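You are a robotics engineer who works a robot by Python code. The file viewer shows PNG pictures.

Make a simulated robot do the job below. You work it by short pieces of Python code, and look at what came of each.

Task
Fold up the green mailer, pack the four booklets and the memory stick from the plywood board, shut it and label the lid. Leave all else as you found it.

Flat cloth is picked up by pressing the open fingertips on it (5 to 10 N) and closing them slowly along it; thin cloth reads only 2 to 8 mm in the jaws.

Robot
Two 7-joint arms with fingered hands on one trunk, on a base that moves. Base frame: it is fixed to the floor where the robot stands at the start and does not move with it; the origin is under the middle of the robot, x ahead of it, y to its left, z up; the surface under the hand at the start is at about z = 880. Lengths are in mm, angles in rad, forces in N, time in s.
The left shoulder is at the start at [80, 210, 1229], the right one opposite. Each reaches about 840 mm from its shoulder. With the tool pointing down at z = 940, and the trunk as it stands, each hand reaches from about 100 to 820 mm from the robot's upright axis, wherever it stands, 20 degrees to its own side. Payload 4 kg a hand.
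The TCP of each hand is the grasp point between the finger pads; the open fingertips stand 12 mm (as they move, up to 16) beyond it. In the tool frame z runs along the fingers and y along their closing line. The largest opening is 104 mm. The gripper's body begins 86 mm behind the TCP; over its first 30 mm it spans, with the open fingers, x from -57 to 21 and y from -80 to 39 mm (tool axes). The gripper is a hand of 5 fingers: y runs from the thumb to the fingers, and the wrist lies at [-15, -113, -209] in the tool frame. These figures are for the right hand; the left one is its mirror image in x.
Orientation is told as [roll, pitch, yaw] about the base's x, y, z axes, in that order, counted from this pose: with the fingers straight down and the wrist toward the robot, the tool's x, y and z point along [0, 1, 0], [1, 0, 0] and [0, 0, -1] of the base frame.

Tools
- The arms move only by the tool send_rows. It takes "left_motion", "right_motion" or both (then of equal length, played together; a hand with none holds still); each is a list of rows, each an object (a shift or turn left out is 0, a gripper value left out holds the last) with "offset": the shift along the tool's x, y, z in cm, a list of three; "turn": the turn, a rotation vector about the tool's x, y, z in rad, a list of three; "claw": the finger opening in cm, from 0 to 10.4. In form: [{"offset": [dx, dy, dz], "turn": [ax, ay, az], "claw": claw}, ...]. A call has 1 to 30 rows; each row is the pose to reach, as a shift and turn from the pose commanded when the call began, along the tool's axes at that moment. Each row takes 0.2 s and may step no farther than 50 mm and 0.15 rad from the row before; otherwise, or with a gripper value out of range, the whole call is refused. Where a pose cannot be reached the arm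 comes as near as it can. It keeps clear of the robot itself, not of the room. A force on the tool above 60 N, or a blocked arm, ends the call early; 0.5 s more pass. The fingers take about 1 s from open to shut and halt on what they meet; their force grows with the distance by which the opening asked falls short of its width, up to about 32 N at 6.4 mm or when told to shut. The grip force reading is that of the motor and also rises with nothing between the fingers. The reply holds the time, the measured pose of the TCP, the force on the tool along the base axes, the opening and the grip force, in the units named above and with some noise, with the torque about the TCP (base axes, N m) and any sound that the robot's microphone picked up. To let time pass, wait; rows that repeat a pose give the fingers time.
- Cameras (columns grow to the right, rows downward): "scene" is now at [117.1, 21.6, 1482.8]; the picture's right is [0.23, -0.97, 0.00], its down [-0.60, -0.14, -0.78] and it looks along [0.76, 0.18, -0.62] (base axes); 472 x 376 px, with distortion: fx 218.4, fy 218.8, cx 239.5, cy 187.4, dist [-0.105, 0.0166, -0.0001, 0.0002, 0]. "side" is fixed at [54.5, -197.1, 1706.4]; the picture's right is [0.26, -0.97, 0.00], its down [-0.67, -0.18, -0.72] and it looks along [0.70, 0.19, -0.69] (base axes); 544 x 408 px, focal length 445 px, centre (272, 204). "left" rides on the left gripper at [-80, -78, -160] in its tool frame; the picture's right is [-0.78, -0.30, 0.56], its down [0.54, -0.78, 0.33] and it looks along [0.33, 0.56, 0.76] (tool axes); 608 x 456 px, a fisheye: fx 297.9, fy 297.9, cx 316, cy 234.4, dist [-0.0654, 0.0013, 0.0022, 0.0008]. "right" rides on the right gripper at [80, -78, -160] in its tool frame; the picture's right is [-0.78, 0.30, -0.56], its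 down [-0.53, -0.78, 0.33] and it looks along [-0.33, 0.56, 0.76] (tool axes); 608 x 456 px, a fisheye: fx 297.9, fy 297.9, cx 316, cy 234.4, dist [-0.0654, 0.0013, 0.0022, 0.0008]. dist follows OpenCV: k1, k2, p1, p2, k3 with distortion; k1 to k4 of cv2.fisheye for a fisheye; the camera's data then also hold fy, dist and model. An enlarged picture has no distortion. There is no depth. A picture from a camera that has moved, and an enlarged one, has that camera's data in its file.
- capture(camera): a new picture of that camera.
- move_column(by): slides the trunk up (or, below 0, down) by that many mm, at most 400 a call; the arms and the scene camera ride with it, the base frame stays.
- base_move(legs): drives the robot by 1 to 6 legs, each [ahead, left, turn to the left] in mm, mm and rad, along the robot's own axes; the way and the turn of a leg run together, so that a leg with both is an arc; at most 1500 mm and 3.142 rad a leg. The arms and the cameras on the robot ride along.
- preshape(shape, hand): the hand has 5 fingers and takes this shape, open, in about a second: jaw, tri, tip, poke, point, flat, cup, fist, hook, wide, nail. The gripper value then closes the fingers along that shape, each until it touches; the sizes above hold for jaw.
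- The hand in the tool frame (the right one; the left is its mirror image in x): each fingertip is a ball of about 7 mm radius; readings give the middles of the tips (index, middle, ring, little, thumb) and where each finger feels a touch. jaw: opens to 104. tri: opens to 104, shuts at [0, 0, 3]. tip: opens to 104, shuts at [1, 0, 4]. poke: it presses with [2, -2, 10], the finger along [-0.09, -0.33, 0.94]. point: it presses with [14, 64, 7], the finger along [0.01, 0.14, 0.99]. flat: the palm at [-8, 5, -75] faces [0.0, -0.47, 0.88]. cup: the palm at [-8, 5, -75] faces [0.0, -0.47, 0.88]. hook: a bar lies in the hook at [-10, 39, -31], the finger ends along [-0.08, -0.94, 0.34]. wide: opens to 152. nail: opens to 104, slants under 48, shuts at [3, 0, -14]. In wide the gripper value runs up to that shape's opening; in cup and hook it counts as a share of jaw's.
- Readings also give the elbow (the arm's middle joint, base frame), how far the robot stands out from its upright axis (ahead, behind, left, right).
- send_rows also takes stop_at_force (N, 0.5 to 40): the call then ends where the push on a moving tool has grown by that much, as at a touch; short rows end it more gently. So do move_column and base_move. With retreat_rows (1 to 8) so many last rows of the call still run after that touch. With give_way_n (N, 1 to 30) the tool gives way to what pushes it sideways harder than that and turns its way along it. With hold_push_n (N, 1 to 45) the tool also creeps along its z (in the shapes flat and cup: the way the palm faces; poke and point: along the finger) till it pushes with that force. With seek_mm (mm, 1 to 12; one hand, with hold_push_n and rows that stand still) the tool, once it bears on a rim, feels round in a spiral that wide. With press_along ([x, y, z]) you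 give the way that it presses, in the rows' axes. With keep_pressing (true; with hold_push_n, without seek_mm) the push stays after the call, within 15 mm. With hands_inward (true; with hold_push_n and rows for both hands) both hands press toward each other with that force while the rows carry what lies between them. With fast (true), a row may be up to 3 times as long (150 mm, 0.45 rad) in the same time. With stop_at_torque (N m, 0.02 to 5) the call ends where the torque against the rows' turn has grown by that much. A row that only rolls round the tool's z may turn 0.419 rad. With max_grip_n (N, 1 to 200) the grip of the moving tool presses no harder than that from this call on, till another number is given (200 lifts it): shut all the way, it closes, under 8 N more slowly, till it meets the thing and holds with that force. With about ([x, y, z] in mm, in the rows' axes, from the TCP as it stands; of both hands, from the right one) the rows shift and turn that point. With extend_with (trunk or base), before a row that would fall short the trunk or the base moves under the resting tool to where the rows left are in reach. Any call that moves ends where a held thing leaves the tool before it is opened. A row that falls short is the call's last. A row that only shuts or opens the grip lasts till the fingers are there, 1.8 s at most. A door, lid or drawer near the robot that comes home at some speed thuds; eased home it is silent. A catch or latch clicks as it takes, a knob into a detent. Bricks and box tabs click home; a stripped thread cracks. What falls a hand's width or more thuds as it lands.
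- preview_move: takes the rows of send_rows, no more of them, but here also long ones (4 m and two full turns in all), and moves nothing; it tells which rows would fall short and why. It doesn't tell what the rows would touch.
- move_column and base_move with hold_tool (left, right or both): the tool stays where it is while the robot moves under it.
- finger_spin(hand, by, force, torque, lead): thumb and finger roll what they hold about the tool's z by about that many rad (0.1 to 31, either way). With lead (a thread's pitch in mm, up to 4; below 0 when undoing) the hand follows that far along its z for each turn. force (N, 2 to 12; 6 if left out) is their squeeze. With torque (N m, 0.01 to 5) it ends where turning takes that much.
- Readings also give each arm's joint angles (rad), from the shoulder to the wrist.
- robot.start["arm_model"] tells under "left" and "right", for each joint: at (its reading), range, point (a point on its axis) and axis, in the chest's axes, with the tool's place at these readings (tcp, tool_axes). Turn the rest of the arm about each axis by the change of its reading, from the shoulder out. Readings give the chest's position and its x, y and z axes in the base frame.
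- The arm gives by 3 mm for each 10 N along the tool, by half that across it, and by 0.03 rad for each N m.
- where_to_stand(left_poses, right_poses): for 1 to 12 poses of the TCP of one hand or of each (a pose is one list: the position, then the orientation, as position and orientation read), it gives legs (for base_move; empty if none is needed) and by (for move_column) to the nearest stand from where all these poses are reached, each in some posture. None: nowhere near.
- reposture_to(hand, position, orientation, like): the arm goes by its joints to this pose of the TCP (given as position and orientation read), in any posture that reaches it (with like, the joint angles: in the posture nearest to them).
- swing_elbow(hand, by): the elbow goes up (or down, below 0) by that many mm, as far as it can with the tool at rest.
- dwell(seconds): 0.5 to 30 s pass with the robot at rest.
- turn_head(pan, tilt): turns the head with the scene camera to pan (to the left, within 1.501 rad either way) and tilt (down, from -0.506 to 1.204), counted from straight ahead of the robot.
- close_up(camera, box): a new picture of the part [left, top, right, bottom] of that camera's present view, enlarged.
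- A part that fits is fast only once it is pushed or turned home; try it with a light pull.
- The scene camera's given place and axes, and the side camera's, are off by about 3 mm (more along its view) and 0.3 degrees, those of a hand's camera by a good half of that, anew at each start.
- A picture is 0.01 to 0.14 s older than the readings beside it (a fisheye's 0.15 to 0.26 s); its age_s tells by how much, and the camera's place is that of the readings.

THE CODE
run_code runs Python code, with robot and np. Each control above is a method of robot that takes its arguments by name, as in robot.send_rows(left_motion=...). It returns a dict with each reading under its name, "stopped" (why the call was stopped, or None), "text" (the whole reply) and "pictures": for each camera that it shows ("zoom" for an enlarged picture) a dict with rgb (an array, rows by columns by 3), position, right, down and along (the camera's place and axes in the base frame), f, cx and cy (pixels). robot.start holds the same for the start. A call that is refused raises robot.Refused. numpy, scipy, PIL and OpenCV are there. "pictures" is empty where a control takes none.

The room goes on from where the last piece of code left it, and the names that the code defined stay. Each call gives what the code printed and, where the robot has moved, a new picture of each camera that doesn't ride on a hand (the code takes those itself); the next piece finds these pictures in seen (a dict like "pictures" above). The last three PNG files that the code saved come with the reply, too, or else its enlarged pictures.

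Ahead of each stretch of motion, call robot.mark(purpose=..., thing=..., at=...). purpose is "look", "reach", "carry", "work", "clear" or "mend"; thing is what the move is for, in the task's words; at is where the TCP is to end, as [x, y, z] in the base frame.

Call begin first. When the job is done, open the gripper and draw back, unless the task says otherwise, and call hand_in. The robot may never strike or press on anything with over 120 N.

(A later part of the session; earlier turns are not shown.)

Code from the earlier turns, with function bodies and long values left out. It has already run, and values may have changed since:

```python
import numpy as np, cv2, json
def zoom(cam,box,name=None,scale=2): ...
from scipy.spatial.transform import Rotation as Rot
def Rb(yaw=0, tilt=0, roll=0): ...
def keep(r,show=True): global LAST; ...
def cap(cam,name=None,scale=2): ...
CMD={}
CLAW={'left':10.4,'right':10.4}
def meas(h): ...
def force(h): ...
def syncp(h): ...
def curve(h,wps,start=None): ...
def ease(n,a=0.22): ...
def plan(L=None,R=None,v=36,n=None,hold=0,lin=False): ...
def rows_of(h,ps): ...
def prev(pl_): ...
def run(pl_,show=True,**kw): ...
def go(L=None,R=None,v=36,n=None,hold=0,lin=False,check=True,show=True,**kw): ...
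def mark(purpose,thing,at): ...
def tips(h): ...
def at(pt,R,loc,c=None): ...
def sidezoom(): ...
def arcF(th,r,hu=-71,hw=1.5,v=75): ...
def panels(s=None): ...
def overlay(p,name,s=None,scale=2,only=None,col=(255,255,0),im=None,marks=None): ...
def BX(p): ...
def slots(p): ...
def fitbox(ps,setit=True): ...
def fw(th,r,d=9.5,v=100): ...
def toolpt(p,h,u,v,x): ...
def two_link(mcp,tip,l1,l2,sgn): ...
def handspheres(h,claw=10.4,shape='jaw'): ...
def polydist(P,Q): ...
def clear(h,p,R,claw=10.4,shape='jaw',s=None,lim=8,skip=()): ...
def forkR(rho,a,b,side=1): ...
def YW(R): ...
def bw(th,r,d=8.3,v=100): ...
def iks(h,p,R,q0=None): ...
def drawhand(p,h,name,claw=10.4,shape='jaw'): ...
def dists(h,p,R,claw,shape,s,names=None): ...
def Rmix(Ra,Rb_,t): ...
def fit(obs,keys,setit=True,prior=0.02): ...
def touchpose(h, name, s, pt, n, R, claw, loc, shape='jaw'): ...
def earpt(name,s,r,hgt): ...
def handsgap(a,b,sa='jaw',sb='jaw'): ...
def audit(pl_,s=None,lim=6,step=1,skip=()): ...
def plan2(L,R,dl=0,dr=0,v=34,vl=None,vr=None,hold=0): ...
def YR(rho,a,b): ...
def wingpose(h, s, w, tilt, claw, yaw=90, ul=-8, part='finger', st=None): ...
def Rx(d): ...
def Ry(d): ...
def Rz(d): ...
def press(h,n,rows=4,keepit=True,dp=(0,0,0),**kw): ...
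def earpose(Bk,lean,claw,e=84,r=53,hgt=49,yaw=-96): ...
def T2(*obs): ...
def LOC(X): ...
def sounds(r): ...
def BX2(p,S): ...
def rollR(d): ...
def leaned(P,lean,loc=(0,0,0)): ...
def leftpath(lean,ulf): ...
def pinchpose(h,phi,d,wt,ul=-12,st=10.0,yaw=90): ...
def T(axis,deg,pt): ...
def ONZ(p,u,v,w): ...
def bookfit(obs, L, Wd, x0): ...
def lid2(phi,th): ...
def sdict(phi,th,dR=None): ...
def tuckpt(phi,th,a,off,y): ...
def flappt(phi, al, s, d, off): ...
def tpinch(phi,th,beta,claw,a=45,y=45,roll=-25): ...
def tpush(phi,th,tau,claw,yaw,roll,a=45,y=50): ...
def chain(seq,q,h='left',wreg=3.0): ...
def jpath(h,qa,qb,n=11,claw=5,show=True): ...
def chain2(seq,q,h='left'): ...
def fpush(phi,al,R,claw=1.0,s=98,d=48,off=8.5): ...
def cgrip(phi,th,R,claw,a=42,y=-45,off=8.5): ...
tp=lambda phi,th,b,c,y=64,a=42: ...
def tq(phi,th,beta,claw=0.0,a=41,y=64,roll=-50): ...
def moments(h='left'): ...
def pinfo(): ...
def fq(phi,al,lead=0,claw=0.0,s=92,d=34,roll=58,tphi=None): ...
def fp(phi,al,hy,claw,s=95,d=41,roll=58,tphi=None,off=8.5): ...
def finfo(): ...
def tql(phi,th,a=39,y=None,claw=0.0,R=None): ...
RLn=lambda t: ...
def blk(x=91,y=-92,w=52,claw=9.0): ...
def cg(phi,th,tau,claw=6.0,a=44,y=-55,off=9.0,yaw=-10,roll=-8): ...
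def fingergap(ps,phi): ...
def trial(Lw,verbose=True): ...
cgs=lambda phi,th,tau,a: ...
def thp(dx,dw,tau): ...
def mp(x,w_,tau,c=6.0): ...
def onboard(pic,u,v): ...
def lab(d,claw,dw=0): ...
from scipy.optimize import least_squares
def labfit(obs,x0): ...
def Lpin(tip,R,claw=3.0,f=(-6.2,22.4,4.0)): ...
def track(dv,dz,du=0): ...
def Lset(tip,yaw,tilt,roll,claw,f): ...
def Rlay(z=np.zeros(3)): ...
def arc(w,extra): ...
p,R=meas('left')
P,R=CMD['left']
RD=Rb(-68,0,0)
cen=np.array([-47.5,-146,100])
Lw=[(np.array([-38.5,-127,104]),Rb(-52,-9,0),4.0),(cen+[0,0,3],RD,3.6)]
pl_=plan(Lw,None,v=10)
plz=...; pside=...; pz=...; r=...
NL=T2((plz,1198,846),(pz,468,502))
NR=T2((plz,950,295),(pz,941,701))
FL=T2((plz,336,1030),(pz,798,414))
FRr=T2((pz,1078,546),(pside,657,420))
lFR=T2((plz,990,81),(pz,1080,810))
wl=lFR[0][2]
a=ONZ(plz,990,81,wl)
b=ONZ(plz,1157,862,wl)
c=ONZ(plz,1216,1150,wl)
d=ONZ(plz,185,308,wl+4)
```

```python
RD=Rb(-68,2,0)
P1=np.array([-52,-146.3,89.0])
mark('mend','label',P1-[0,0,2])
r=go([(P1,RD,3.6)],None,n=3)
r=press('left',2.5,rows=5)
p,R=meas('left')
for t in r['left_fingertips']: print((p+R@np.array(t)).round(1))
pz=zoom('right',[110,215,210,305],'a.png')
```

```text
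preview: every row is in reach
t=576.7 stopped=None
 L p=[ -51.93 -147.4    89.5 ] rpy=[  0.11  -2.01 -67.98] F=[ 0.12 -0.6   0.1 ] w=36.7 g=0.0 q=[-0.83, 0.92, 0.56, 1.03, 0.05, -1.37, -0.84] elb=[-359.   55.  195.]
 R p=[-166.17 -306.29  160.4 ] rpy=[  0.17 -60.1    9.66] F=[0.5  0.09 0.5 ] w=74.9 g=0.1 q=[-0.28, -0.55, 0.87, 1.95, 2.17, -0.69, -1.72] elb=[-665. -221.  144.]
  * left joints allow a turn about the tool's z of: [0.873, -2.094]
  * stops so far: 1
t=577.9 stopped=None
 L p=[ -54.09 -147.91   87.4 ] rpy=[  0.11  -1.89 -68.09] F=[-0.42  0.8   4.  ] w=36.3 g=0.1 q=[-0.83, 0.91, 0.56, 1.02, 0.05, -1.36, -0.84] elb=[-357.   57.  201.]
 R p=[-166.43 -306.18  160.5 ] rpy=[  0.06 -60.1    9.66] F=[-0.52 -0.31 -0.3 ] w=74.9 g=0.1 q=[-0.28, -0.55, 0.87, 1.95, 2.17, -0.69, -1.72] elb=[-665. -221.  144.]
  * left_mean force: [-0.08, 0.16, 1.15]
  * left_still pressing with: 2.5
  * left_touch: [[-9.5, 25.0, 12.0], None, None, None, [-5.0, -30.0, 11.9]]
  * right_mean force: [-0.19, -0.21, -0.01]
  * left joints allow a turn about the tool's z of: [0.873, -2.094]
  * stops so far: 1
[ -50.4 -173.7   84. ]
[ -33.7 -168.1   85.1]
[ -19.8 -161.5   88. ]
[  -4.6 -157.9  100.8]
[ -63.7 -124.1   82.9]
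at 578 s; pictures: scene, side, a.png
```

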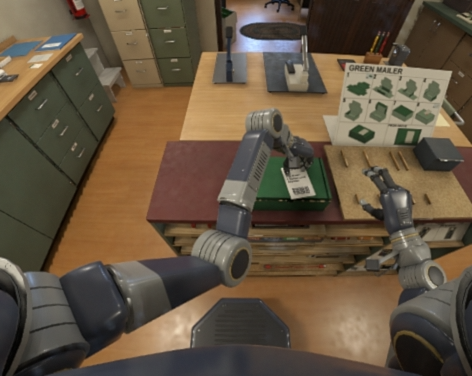

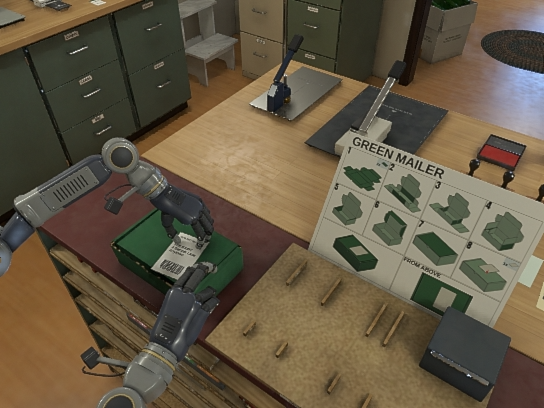

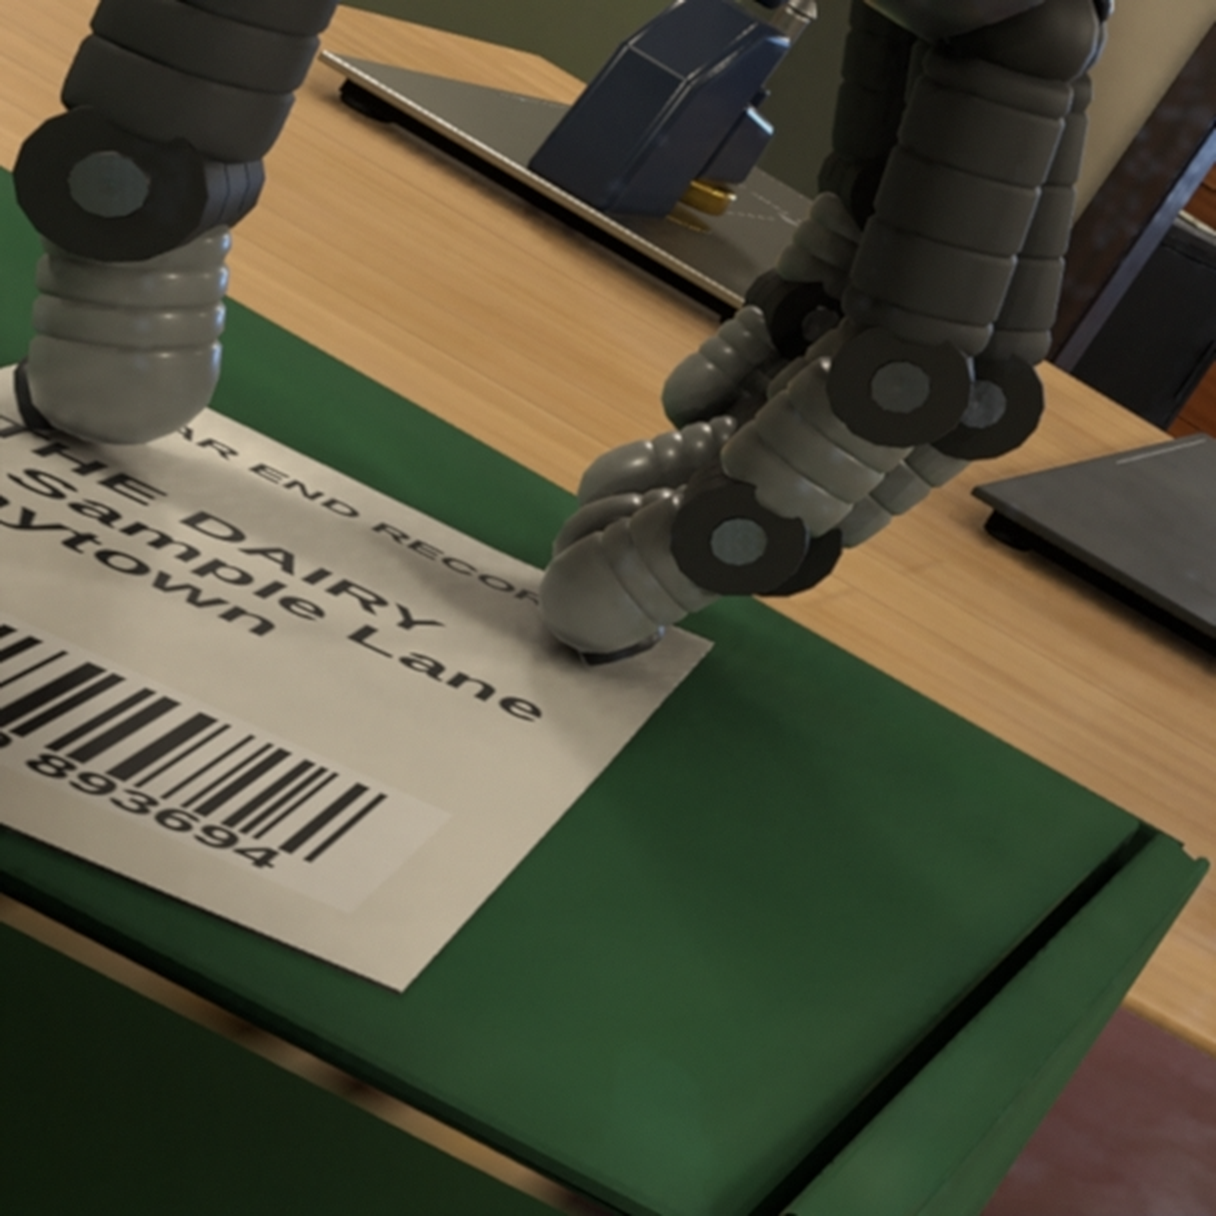

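```python
def drag(dp,dyaw,N,n=6,keepit=True):
    p,R=CMD['left']; d=(R.T@np.array([0,0,-1.])).tolist()
    ps=[(p+np.array(dp,float)*s,Rot.from_euler('z',dyaw*s,degrees=True).as_matrix()@R,CLAW['left']) for s in list(np.linspace(0,1,n+1)[1:])+[1]]
    return run({'left':ps},hold_push_n=N,press_along=d,keep_pressing=keepit)
mark('mend','label',CMD['left'][0]+[11,1,0])
r=drag((11,1,0.3),-5.5,2.5)
pside=zoom('side',[100,170,280,310],'a.png')
pz=zoom('right',[40,205,190,325],'b.png')
plz=zoom('left',[260,170,480,350],'c.png')
```

```text
t=579.5 stopped=None
 L p=[ -42.2  -147.63   87.6 ] rpy=[  0.06  -1.66 -73.54] F=[-1.13 -0.11  3.3 ] w=35.1 g=0.0 q=[-0.77, 0.97, 0.55, 0.91, 0.09, -1.38, -0.95] elb=[-340.   59.  215.]
 R p=[-166.17 -306.29  160.3 ] rpy=[  0.06 -60.1    9.66] F=[1.88 0.4  0.1 ] w=74.9 g=0.1 q=[-0.28, -0.55, 0.87, 1.95, 2.17, -0.68, -1.72] elb=[-666. -224.  147.]
  * left_still pressing with: 2.5
  * left_touch: [None, None, None, None, [-4.2, -29.1, 12.2]]
  * left joints allow a turn about the tool's z of: [0.698, -2.094]
  * stops so far: 1
at 580 s; pictures: scene, side, a.png, b.png, c.png
```

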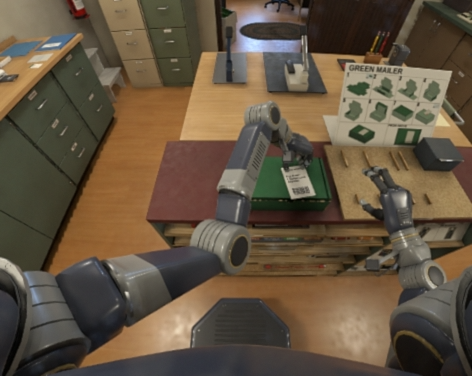

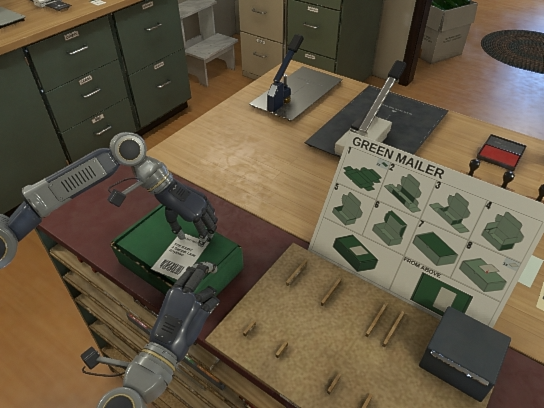

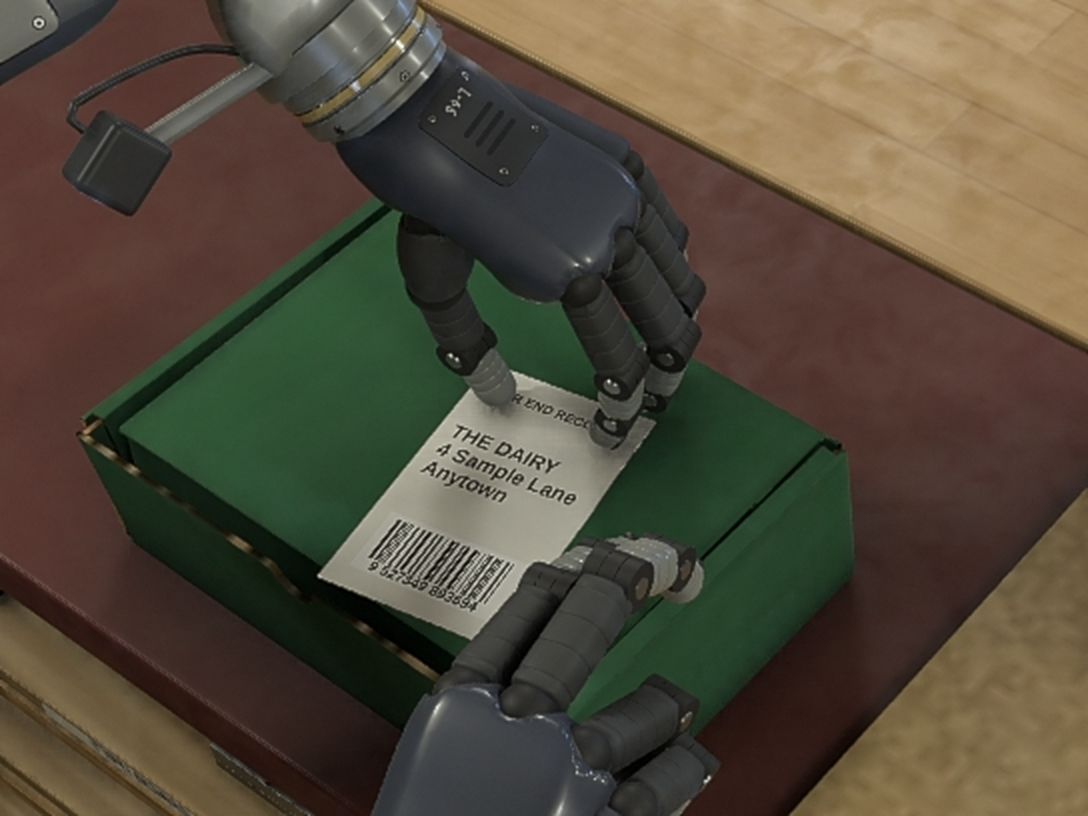

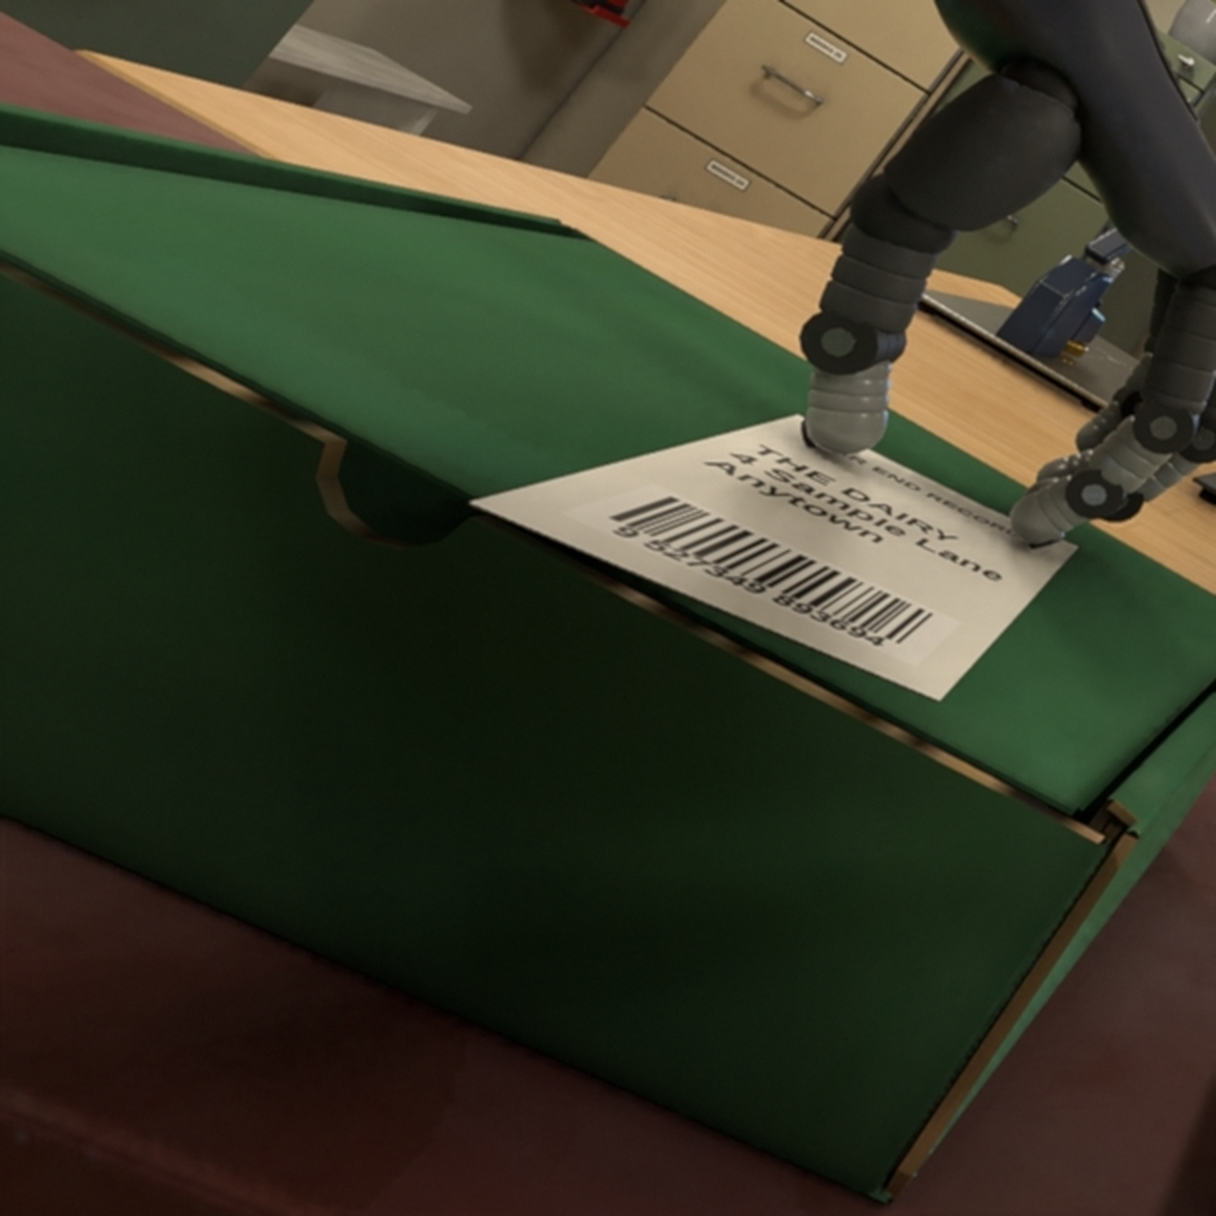

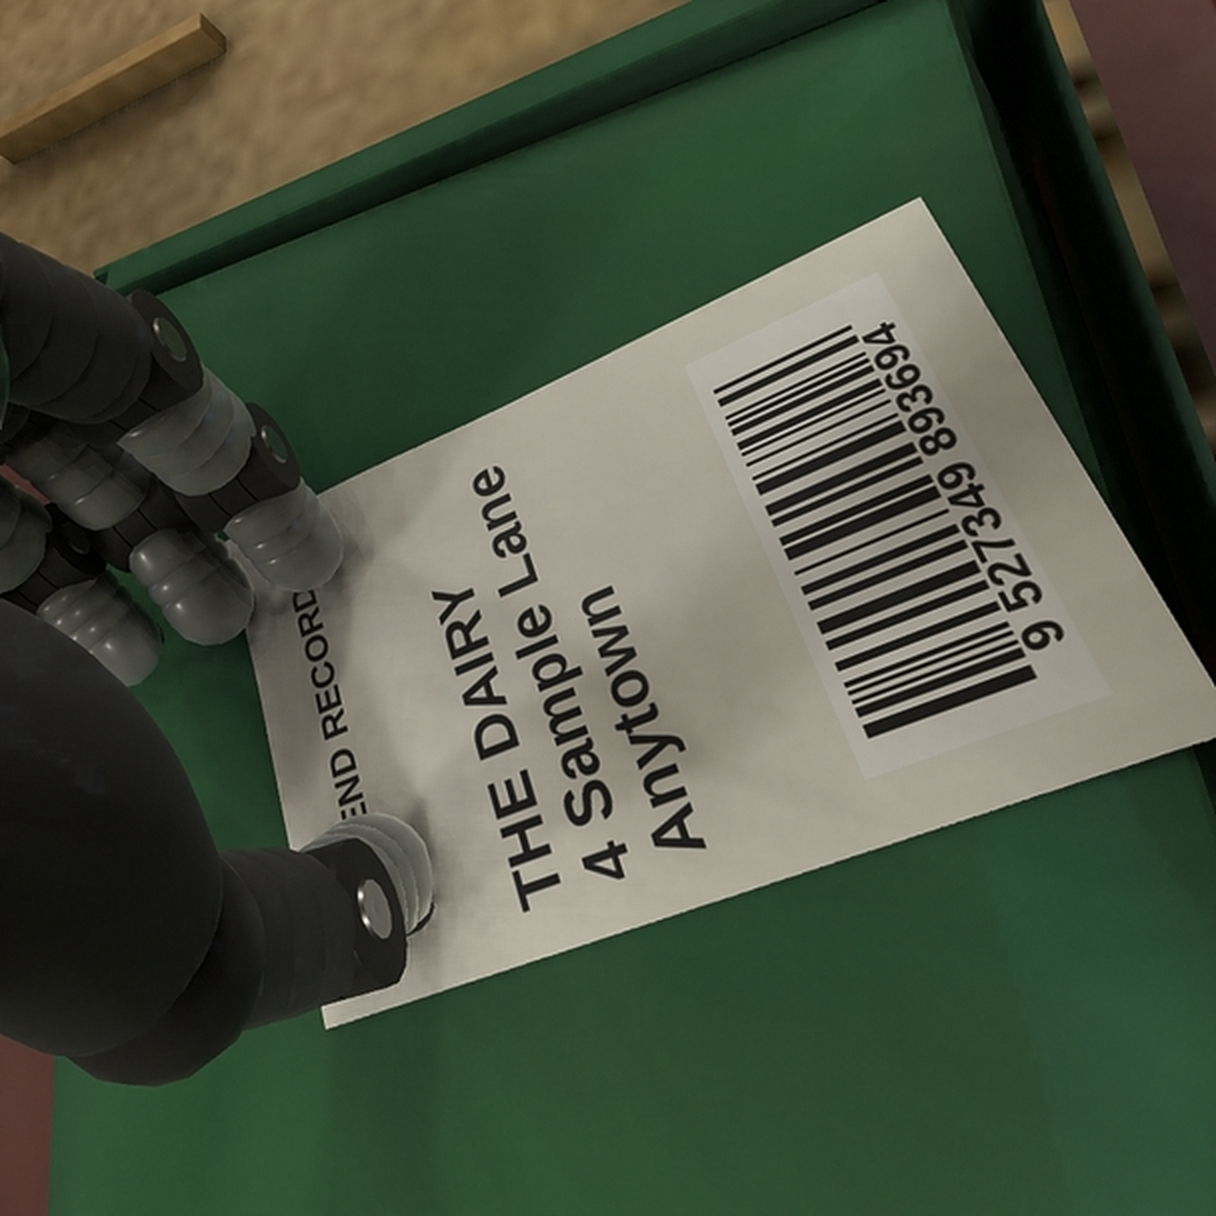

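```python
syncp('left'); P,R=CMD['left']
Lw=[(P+[-4,4,16],Rb(-72,3,0),3.6),((-95,-85,118),Rb(-52,12,0),6.0)]
pl_=plan(Lw,None,v=22); print(len(pl_['left']))
if audit(pl_,lim=0):
    mark('mend','label',Lw[-1][0])
    r=run(pl_)
    r=robot.preshape(shape='flat',hand='left'); keep(r)
    print([l for l in r['text'].split('\n') if l.startswith('left')])
    p,R=meas('left')
    for t in r['left_fingertips']: print((p+R@np.array(t)).round(1))
    pside=zoom('side',[60,120,280,310],'a.png')
    pz=cap('right','b.png')
```

```text
8
preview: every row is in reach
t=581.6 stopped=None
 L p=[-95.95 -86.85 118.4 ] rpy=[ -0.   -11.75 -52.05] F=[ 0.33  1.09 -0.8 ] w=58.5 g=0.1 q=[-1.0, 0.6, 0.65, 1.62, 0.1, -1.38, -0.6] elb=[-429.   93.  140.]
 R p=[-165.38 -306.96  159.2 ] rpy=[  0.17 -60.1    9.66] F=[-0.62  1.05 -0.3 ] w=74.9 g=0.0 q=[-0.29, -0.54, 0.88, 1.94, 2.17, -0.69, -1.71] elb=[-667. -225.  143.]
  * left joints allow a turn about the tool's z of: [2.793, -3.316]
  * stops so far: 1
t=582.5 stopped=None
 L p=[-95.76 -86.78 117.9 ] rpy=[ -0.   -11.75 -52.05] F=[ 0.67 -0.92  0.7 ] w=95.9 g=0.1 q=[-1.0, 0.6, 0.65, 1.61, 0.1, -1.38, -0.6] elb=[-429.   93.  140.]
 R p=[-165.51 -306.9   159.3 ] rpy=[  0.17 -60.1    9.66] F=[0.12 0.8  0.1 ] w=74.9 g=0.0 q=[-0.29, -0.54, 0.88, 1.95, 2.17, -0.69, -1.71] elb=[-667. -225.  143.]
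  * stops so far: 1
['left_position: [626.5, 221.3, 997.9]', 'left_orientation: [0.0, -0.205, -1.275]', 'left_wrist_force: [0.3, -1.1, 0.7]', 'left_moment: [-0.02, 0.03, 0.01]', 'left_width: 95.9', 'left_gripper_force: 0.1', 'left_shape: flat', 'left_fingertips: [[-11.1, 91.8, -19.9], [11.3, 99.4, -12.9], [32.2, 93.5, -20.2], [54.1, 72.2, -31.8], [-47.1, 53.2, -46.5]]', 'left_joint angles: [-0.997, 0.6, 0.654, 1.614, 0.103, -1.377, -0.599]', 'left_elbow: [379.9, 508.1, 1020.1]']
[ -51.7 -161.3  156.1]
[ -28.6 -154.5  150.8]
[ -16.6 -135.9  156.7]
[ -13.6 -104.2  163.7]
[-106.7 -149.4  174.3]
at 582 s; pictures: scene, side, a.png, b.png
```

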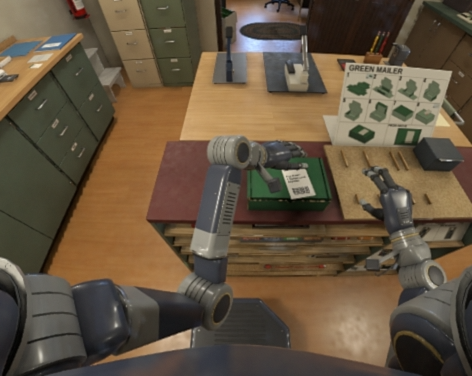

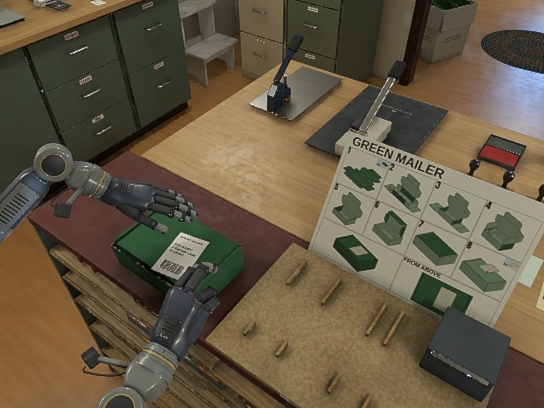

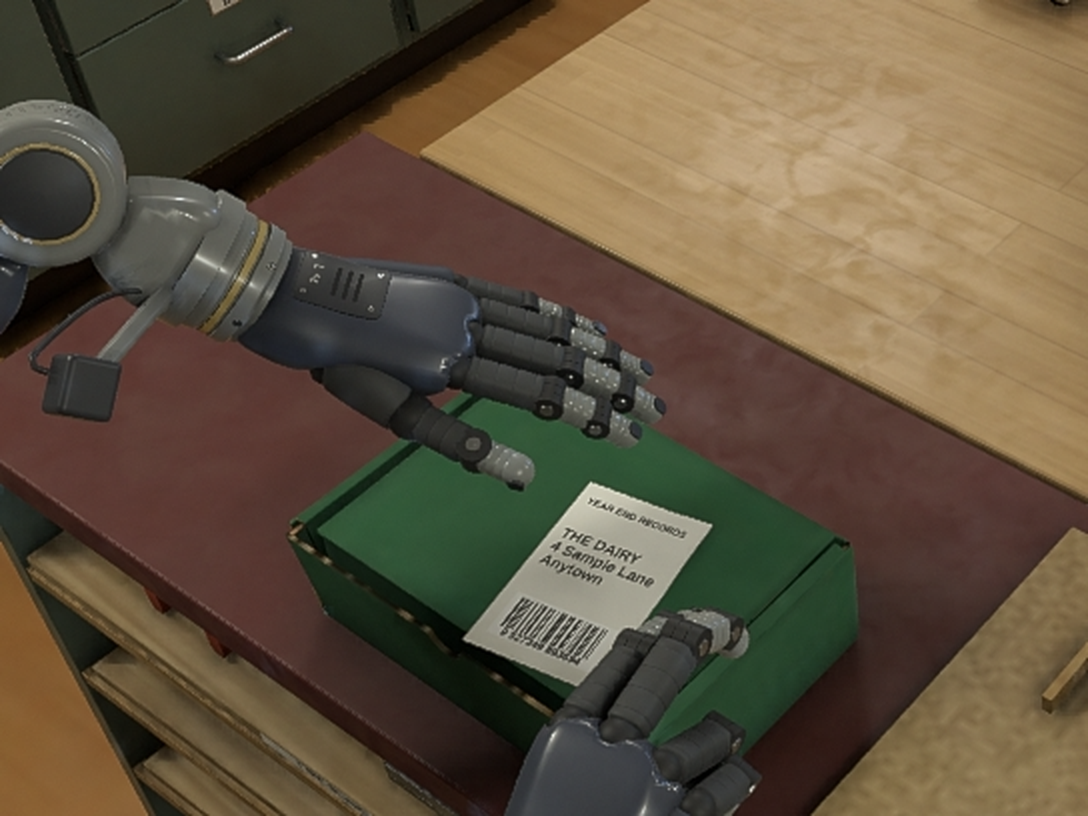

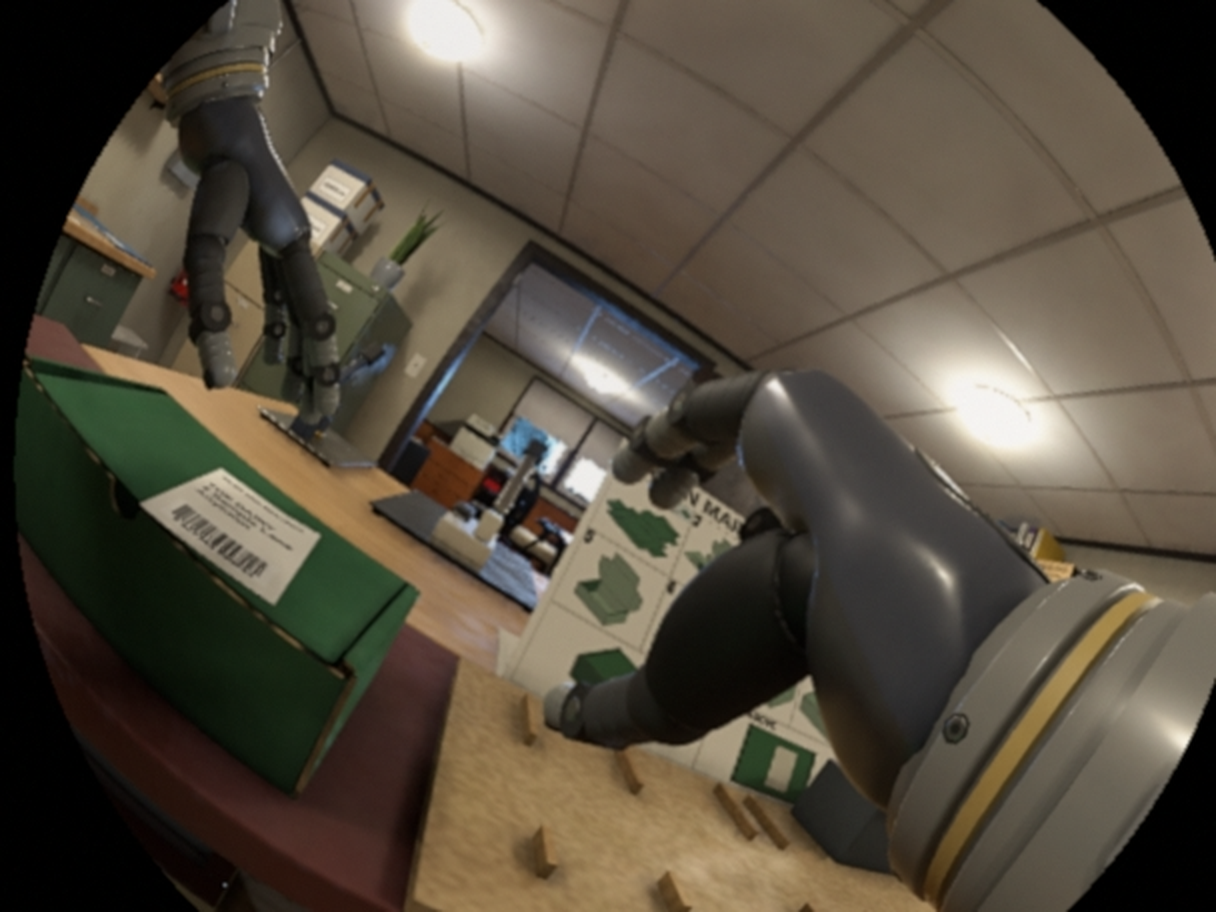

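```python
CLAW['left']=None
FT=np.array(r['left_fingertips'])
nl=np.array([-np.sin(np.radians(1.5)),0,np.cos(np.radians(1.5))])
def hts(x): 
    Q=FT@Rb(-33,x[0],x[1]).T; h=Q@nl; return h-h[1]
s=least_squares(lambda x:np.r_[hts(x)[2],hts(x)[3]-0.3,0.08*(x[0]-19)],[19,-10]); print(s.x,hts(s.x))
RF=Rb(-33,*s.x); Q=FT@RF.T
mid=(Q[1]+Q[3])/2*0.6+Q[2]*0.4
P1=np.array([-48.5,-148,87.5])-mid
print(P1,(P1+Q).round(1),'palm',P1+RF@np.array([8,5,-75]),P1+RF@np.array([50,5,-80]),'cam',P1+RF@np.array([-80,-78,-160]))
P,R=CMD['left']
N=7; ps=[]
for t in ease(N):
    q=P+(P1-P)*np.array([min(1,t*1.25),min(1,t*1.25),t]); ps.append((q,Rmix(R,RF,min(1,t*1.2)),None))
pl_={'left':ps}
if prev(pl_):
    mark('mend','label',P1-[0,0,4])
    r=run(pl_,stop_at_force=4)
    p,R=meas('left')
    for t in r['left_fingertips']: print((p+R@np.array(t)).round(1))
    pz=zoom('right',[40,175,220,325],'a.png')
```

```text
[ 15.82 -14.01] [10.2   0.    0.16  0.22 34.32]
[-137.26 -134.16   50.79] [[ -71.5 -184.    97. ]
 [ -51.6 -173.    87.3]
 [ -44.8 -151.1   87.6]
 [ -50.3 -118.9   87.5]
 [-126.  -182.5  119.7]] palm [-135.3  -104.53  120.3 ] [-111.23  -70.13  115.18] cam [-261.28  -99.97  197.53]
preview: every row is in reach
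t=586.7 stopped=None
 L p=[-138.09 -134.73   52.  ] rpy=[-13.81 -15.41 -32.92] F=[0.09 0.04 1.1 ] w=0.0 g=0.0 q=[-1.3, 0.37, 0.76, 1.59, 0.06, -0.96, -0.1] elb=[-493.  137.  112.]
 R p=[-165.38 -306.96  159.2 ] rpy=[  0.17 -60.1    9.66] F=[ 0.1   0.57 -0.3 ] w=74.9 g=0.1 q=[-0.29, -0.54, 0.88, 1.94, 2.17, -0.69, -1.72] elb=[-665. -222.  147.]
  * left joints allow a turn about the tool's z of: [3.142, -3.142]
  * stops so far: 1
[ -68.5 -186.9  102.7]
[ -47.3 -175.2   95.2]
[ -41.4 -151.6   93.1]
[ -47.9 -119.    92.8]
[-119.6 -179.6  120.6]
at 587 s; pictures: scene, side, a.png
```

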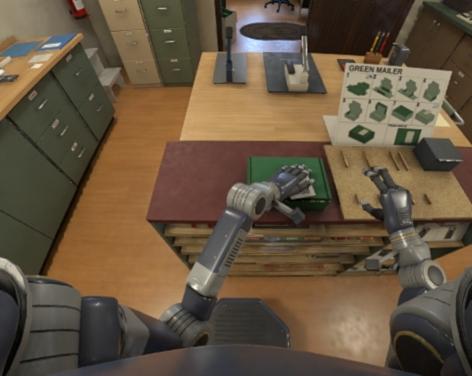

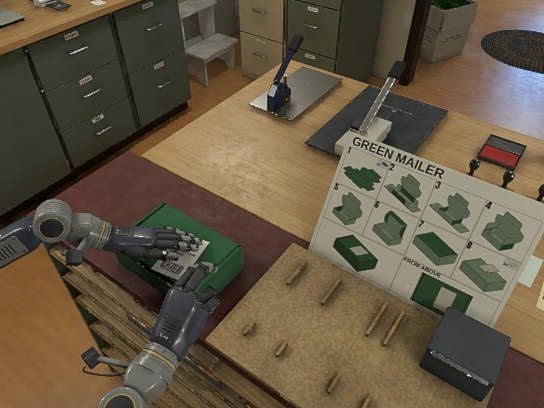

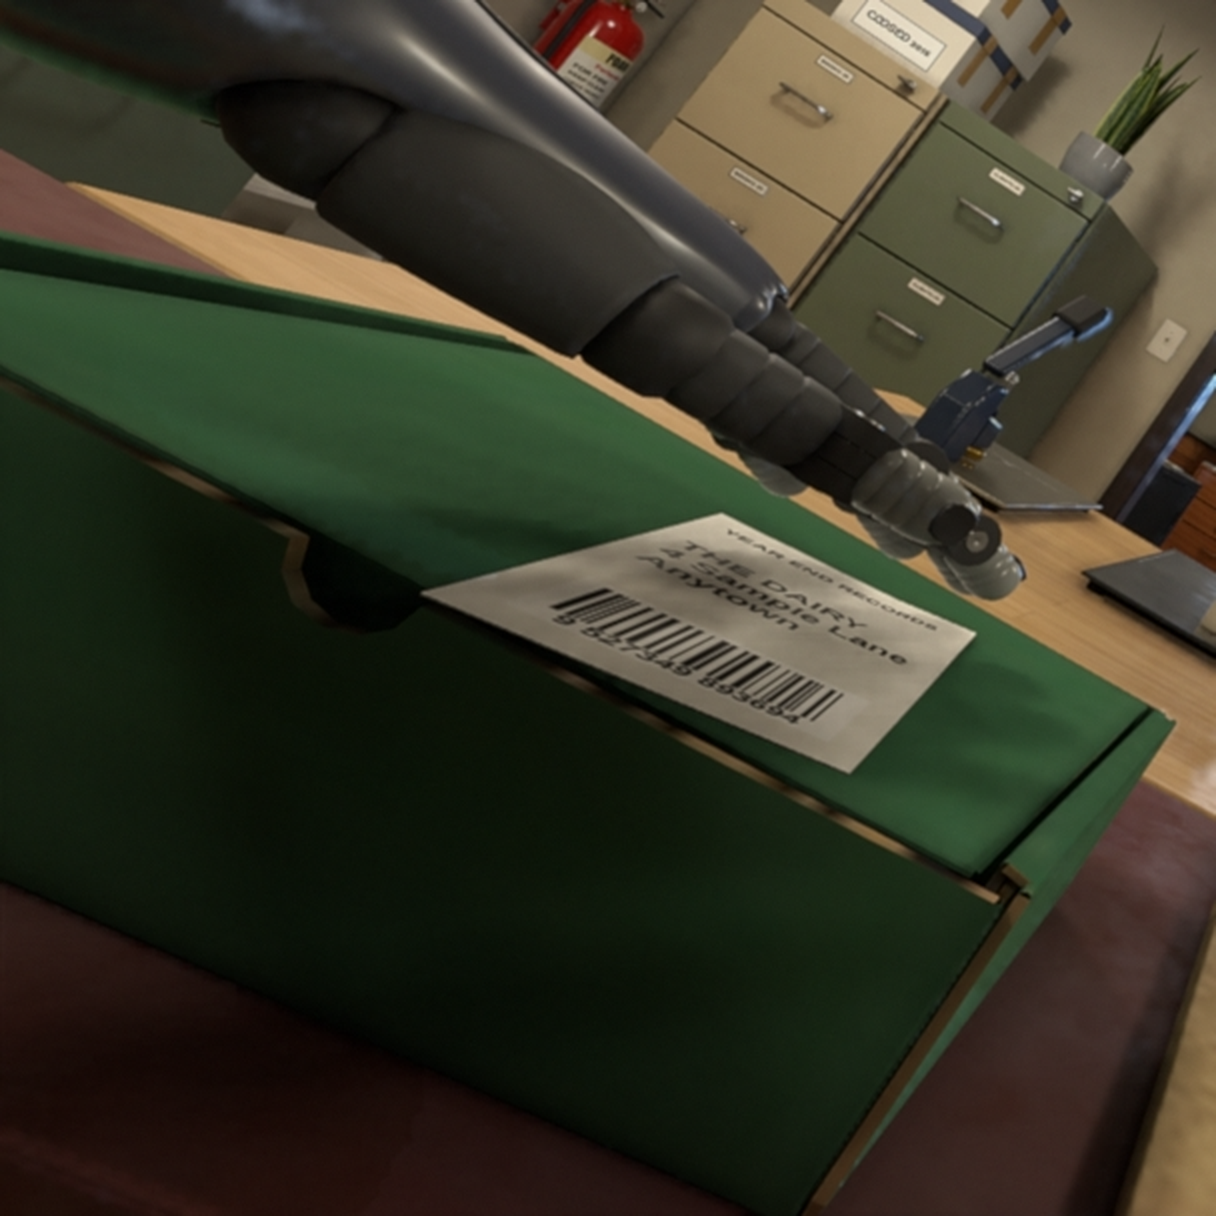

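```python
FT=np.array(r['left_fingertips']); print(FT)
def hts(x): 
    Q=FT@Rb(-33,x[0],x[1]).T; h=Q@nl; return h-h[1]
s=least_squares(lambda x:np.r_[hts(x)[2],hts(x)[3]*1.5,0.1*(x[0]-18)],[19,-10]); print(s.x,hts(s.x))
RF=Rb(-33,*s.x); Q=FT@RF.T
mid=(Q[1]+Q[3])/2*0.6+Q[2]*0.4
P1=np.array([-48.5,-147.5,84.0])-mid+[0.8,0.5,-1.2]
print(P1,(P1+Q).round(1))
P,R=CMD['left']
r=run({'left':[(P+(P1-P)*t,Rmix(R,RF,t),None) for t in (0.4,0.8,1)]})
r=press('left',3,rows=5)
p,R=meas('left')
for t in r['left_fingertips']: print((p+R@np.array(t)).round(1))
pz=zoom('right',[40,175,220,325],'a.png')
pside=zoom('side',[100,170,280,310],'b.png')
```

```text
[[-12.   97.1 -23.6]
 [ 11.2 106.2 -18.8]
 [ 33.5  98.  -24.3]
 [ 55.3  75.6 -35.7]
 [-40.1  56.7 -47.3]]
[21.62 -6.1 ] [ 3.94  0.   -0.27  0.06 15.14]
[-133.44 -134.16   27.45] [[ -70.5 -186.3   86.2]
 [ -48.9 -173.4   82.9]
 [ -43.9 -149.5   82.7]
 [ -51.6 -117.2   82.8]
 [-124.1 -181.8   96. ]]
t=587.8 stopped=None
 L p=[-134.41 -134.82   28.  ] rpy=[ -6.13 -21.43 -33.32] F=[0.36 0.46 0.3 ] w=0.0 g=0.0 q=[-1.39, 0.27, 0.75, 1.55, -0.11, -0.73, 0.03] elb=[-506.  164.  105.]
 R p=[-165.47 -306.99  159.2 ] rpy=[  0.17 -60.1    9.6 ] F=[0.75 0.83 0.3 ] w=74.9 g=0.0 q=[-0.29, -0.54, 0.88, 1.94, 2.17, -0.69, -1.72] elb=[-665. -222.  147.]
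  * left joints allow a turn about the tool's z of: [3.316, -3.142]
  * stops so far: 1
t=589.3 stopped=None
 L p=[-135.45 -135.76   25.  ] rpy=[ -5.9  -21.83 -33.32] F=[-0.48  0.14  1.4 ] w=0.0 g=0.0 q=[-1.39, 0.27, 0.75, 1.54, -0.11, -0.71, 0.03] elb=[-508.  165.  105.]
 R p=[-165.64 -306.84  159.3 ] rpy=[  0.17 -60.1    9.66] F=[ 0.22 -0.02  1.  ] w=74.9 g=0.1 q=[-0.29, -0.54, 0.88, 1.94, 2.17, -0.69, -1.72] elb=[-665. -222.  147.]
  * left_mean force: [0.0, -0.1, 1.15]
  * left_still pressing with: 3
  * left_touch: [None, [11.4, 104.9, -15.5], [33.1, 96.1, -20.2], None, None]
  * right_mean force: [-0.03, -0.07, -0.12]
  * left joints allow a turn about the tool's z of: [3.316, -3.142]
  * stops so far: 1
[ -73.  -188.2   84. ]
[ -50.8 -175.9   82. ]
[ -47.3 -151.7   81.9]
[ -53.8 -119.2   80.8]
[-126.6 -183.5   93.6]
at 589 s; pictures: scene, side, a.png, b.png
```

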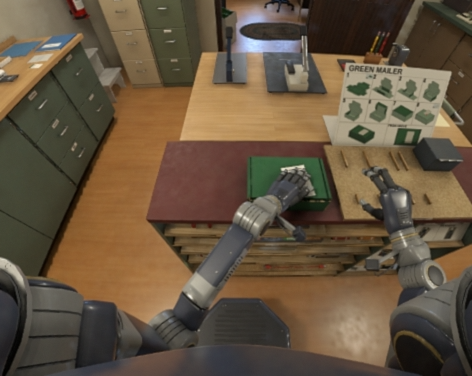

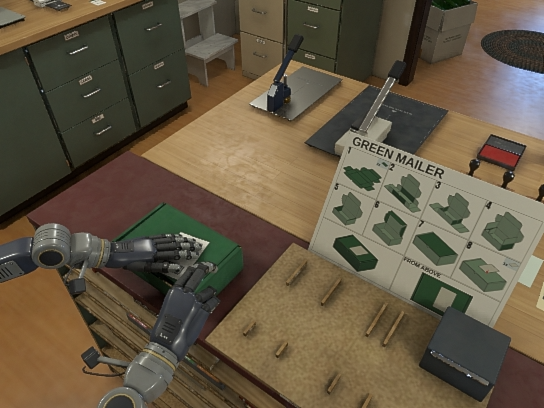

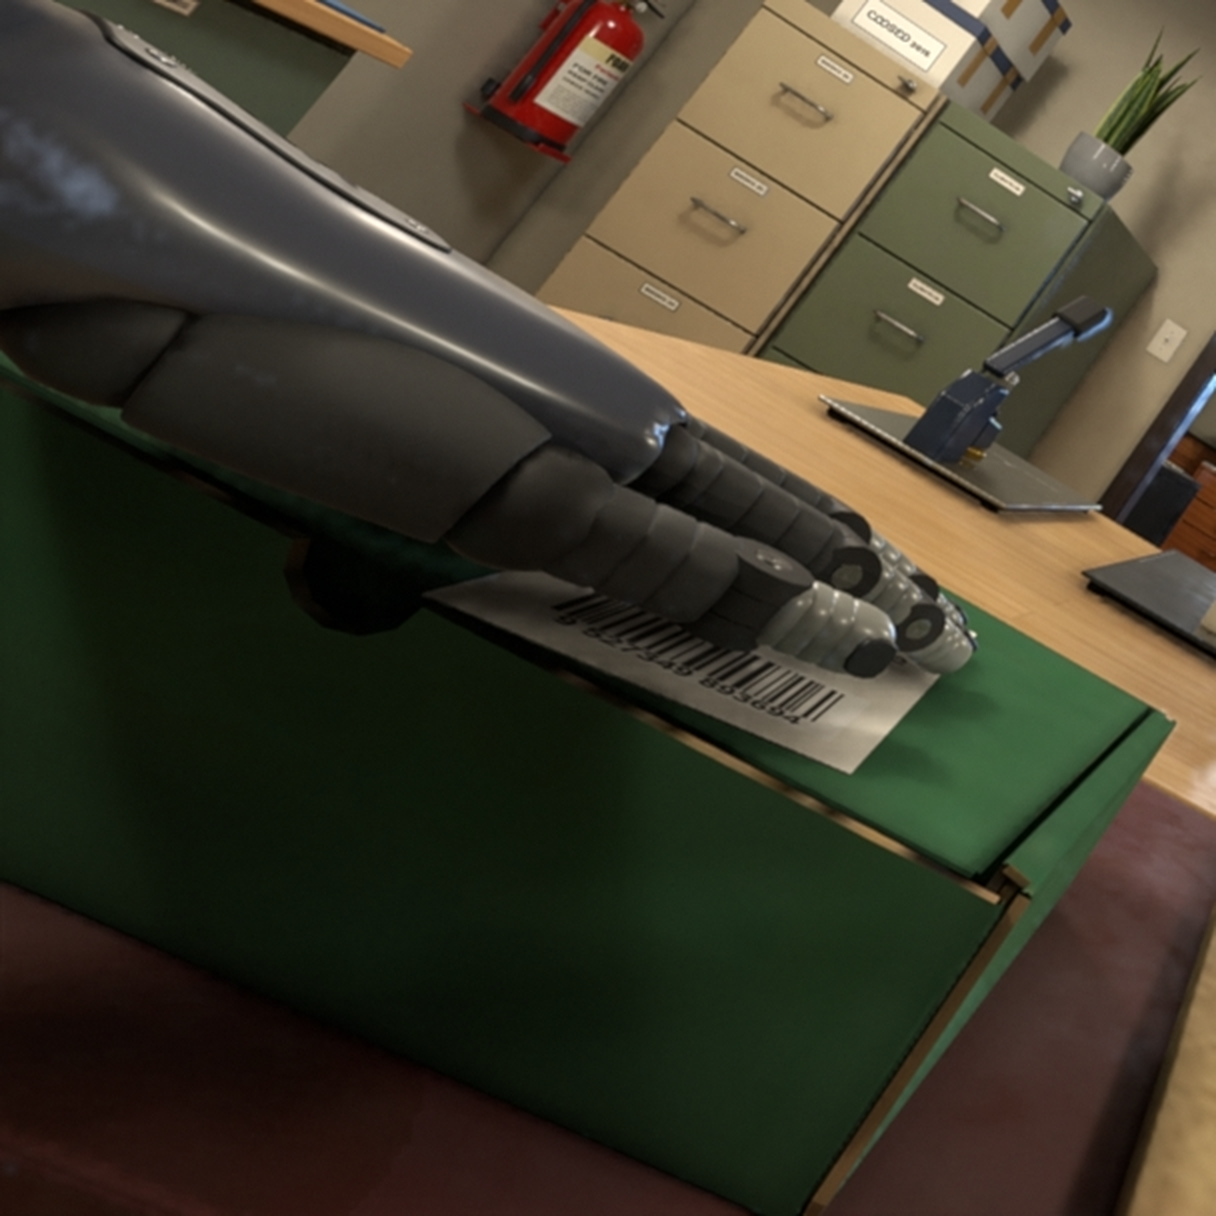

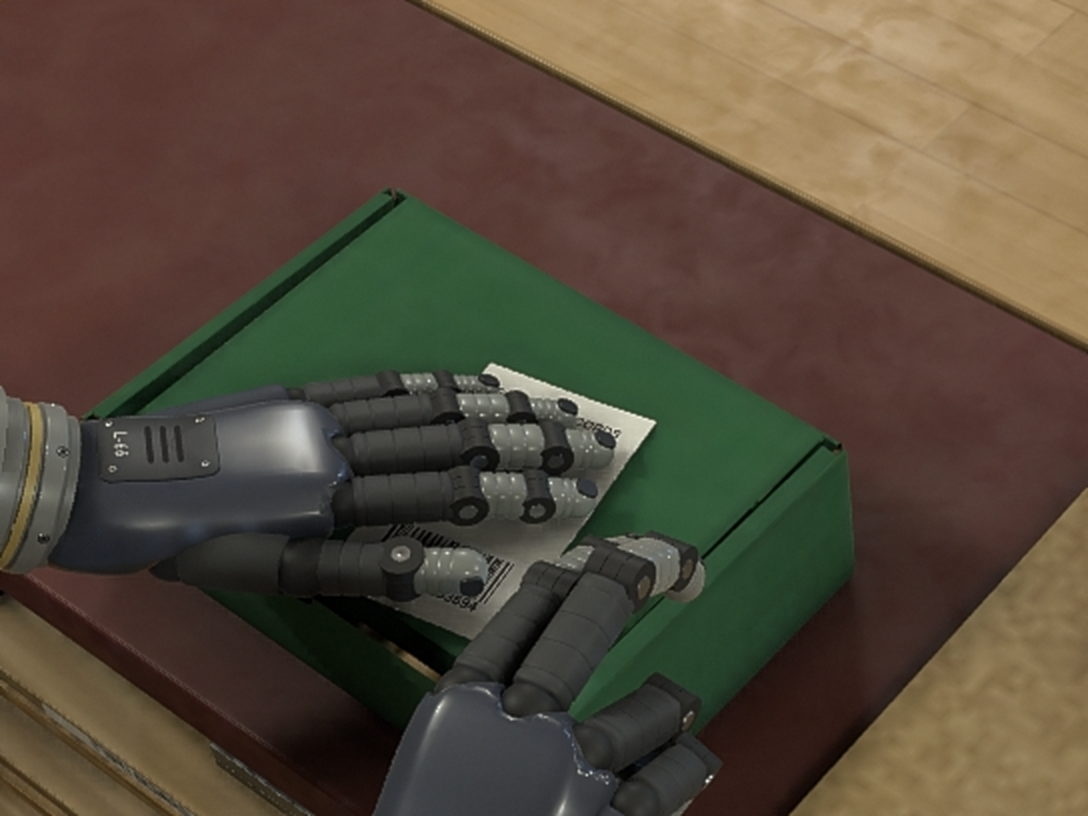

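```python
def drag2(c,dp,dyaw,N,n=6,keepit=True):
    p,R=CMD['left']; d=(R.T@np.array([0,0,-1.])).tolist(); c=np.array([*c,0.]); ps=[]
    for s in list(np.linspace(0,1,n+1)[1:])+[1]:
        Z=Rot.from_euler('z',dyaw*s,degrees=True).as_matrix()
        ps.append((c+Z@(p-c)+np.array(dp,float)*s,Z@R,None))
    assert prev({'left':ps})
    mark('mend','label',ps[-1][0])
    return run({'left':ps},hold_push_n=N,press_along=d,keep_pressing=keepit)
r=drag2((-86.8,-154.2),(10.5,5,0.3),-5.5,3)
p,R=meas('left')
for t in r['left_fingertips']: print((p+R@np.array(t)).round(1))
pz=zoom('right',[40,175,220,325],'a.png')
pside=zoom('side',[100,170,280,310],'b.png')
```

```text
preview: every row is in reach
t=591.2 stopped=None
 L p=[-123.02 -127.67   24.2 ] rpy=[ -5.84 -22.23 -38.53] F=[-1.46 -0.67  3.3 ] w=0.0 g=0.0 q=[-1.27, 0.27, 0.72, 1.53, 0.12, -0.73, -0.23] elb=[-497.  163.  104.]
 R p=[-165.96 -306.85  159.4 ] rpy=[  0.06 -60.1    9.66] F=[ 0.88  0.77 -0.5 ] w=74.9 g=0.0 q=[-0.29, -0.54, 0.88, 1.94, 2.17, -0.69, -1.72] elb=[-665. -222.  147.]
  * left_still pressing with: 3
  * left_touch: [None, [11.7, 103.2, -14.6], [32.5, 95.6, -18.9], None, None]
  * left joints allow a turn about the tool's z of: [3.142, -3.316]
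  * stops so far: 1
[ -66.  -185.3   83.8]
[ -43.8 -173.7   81.9]
[ -37.9 -152.3   80.4]
[ -40.6 -118.3   80.5]
[-118.9 -175.7   93. ]
at 591 s; pictures: scene, side, a.png, b.png
```

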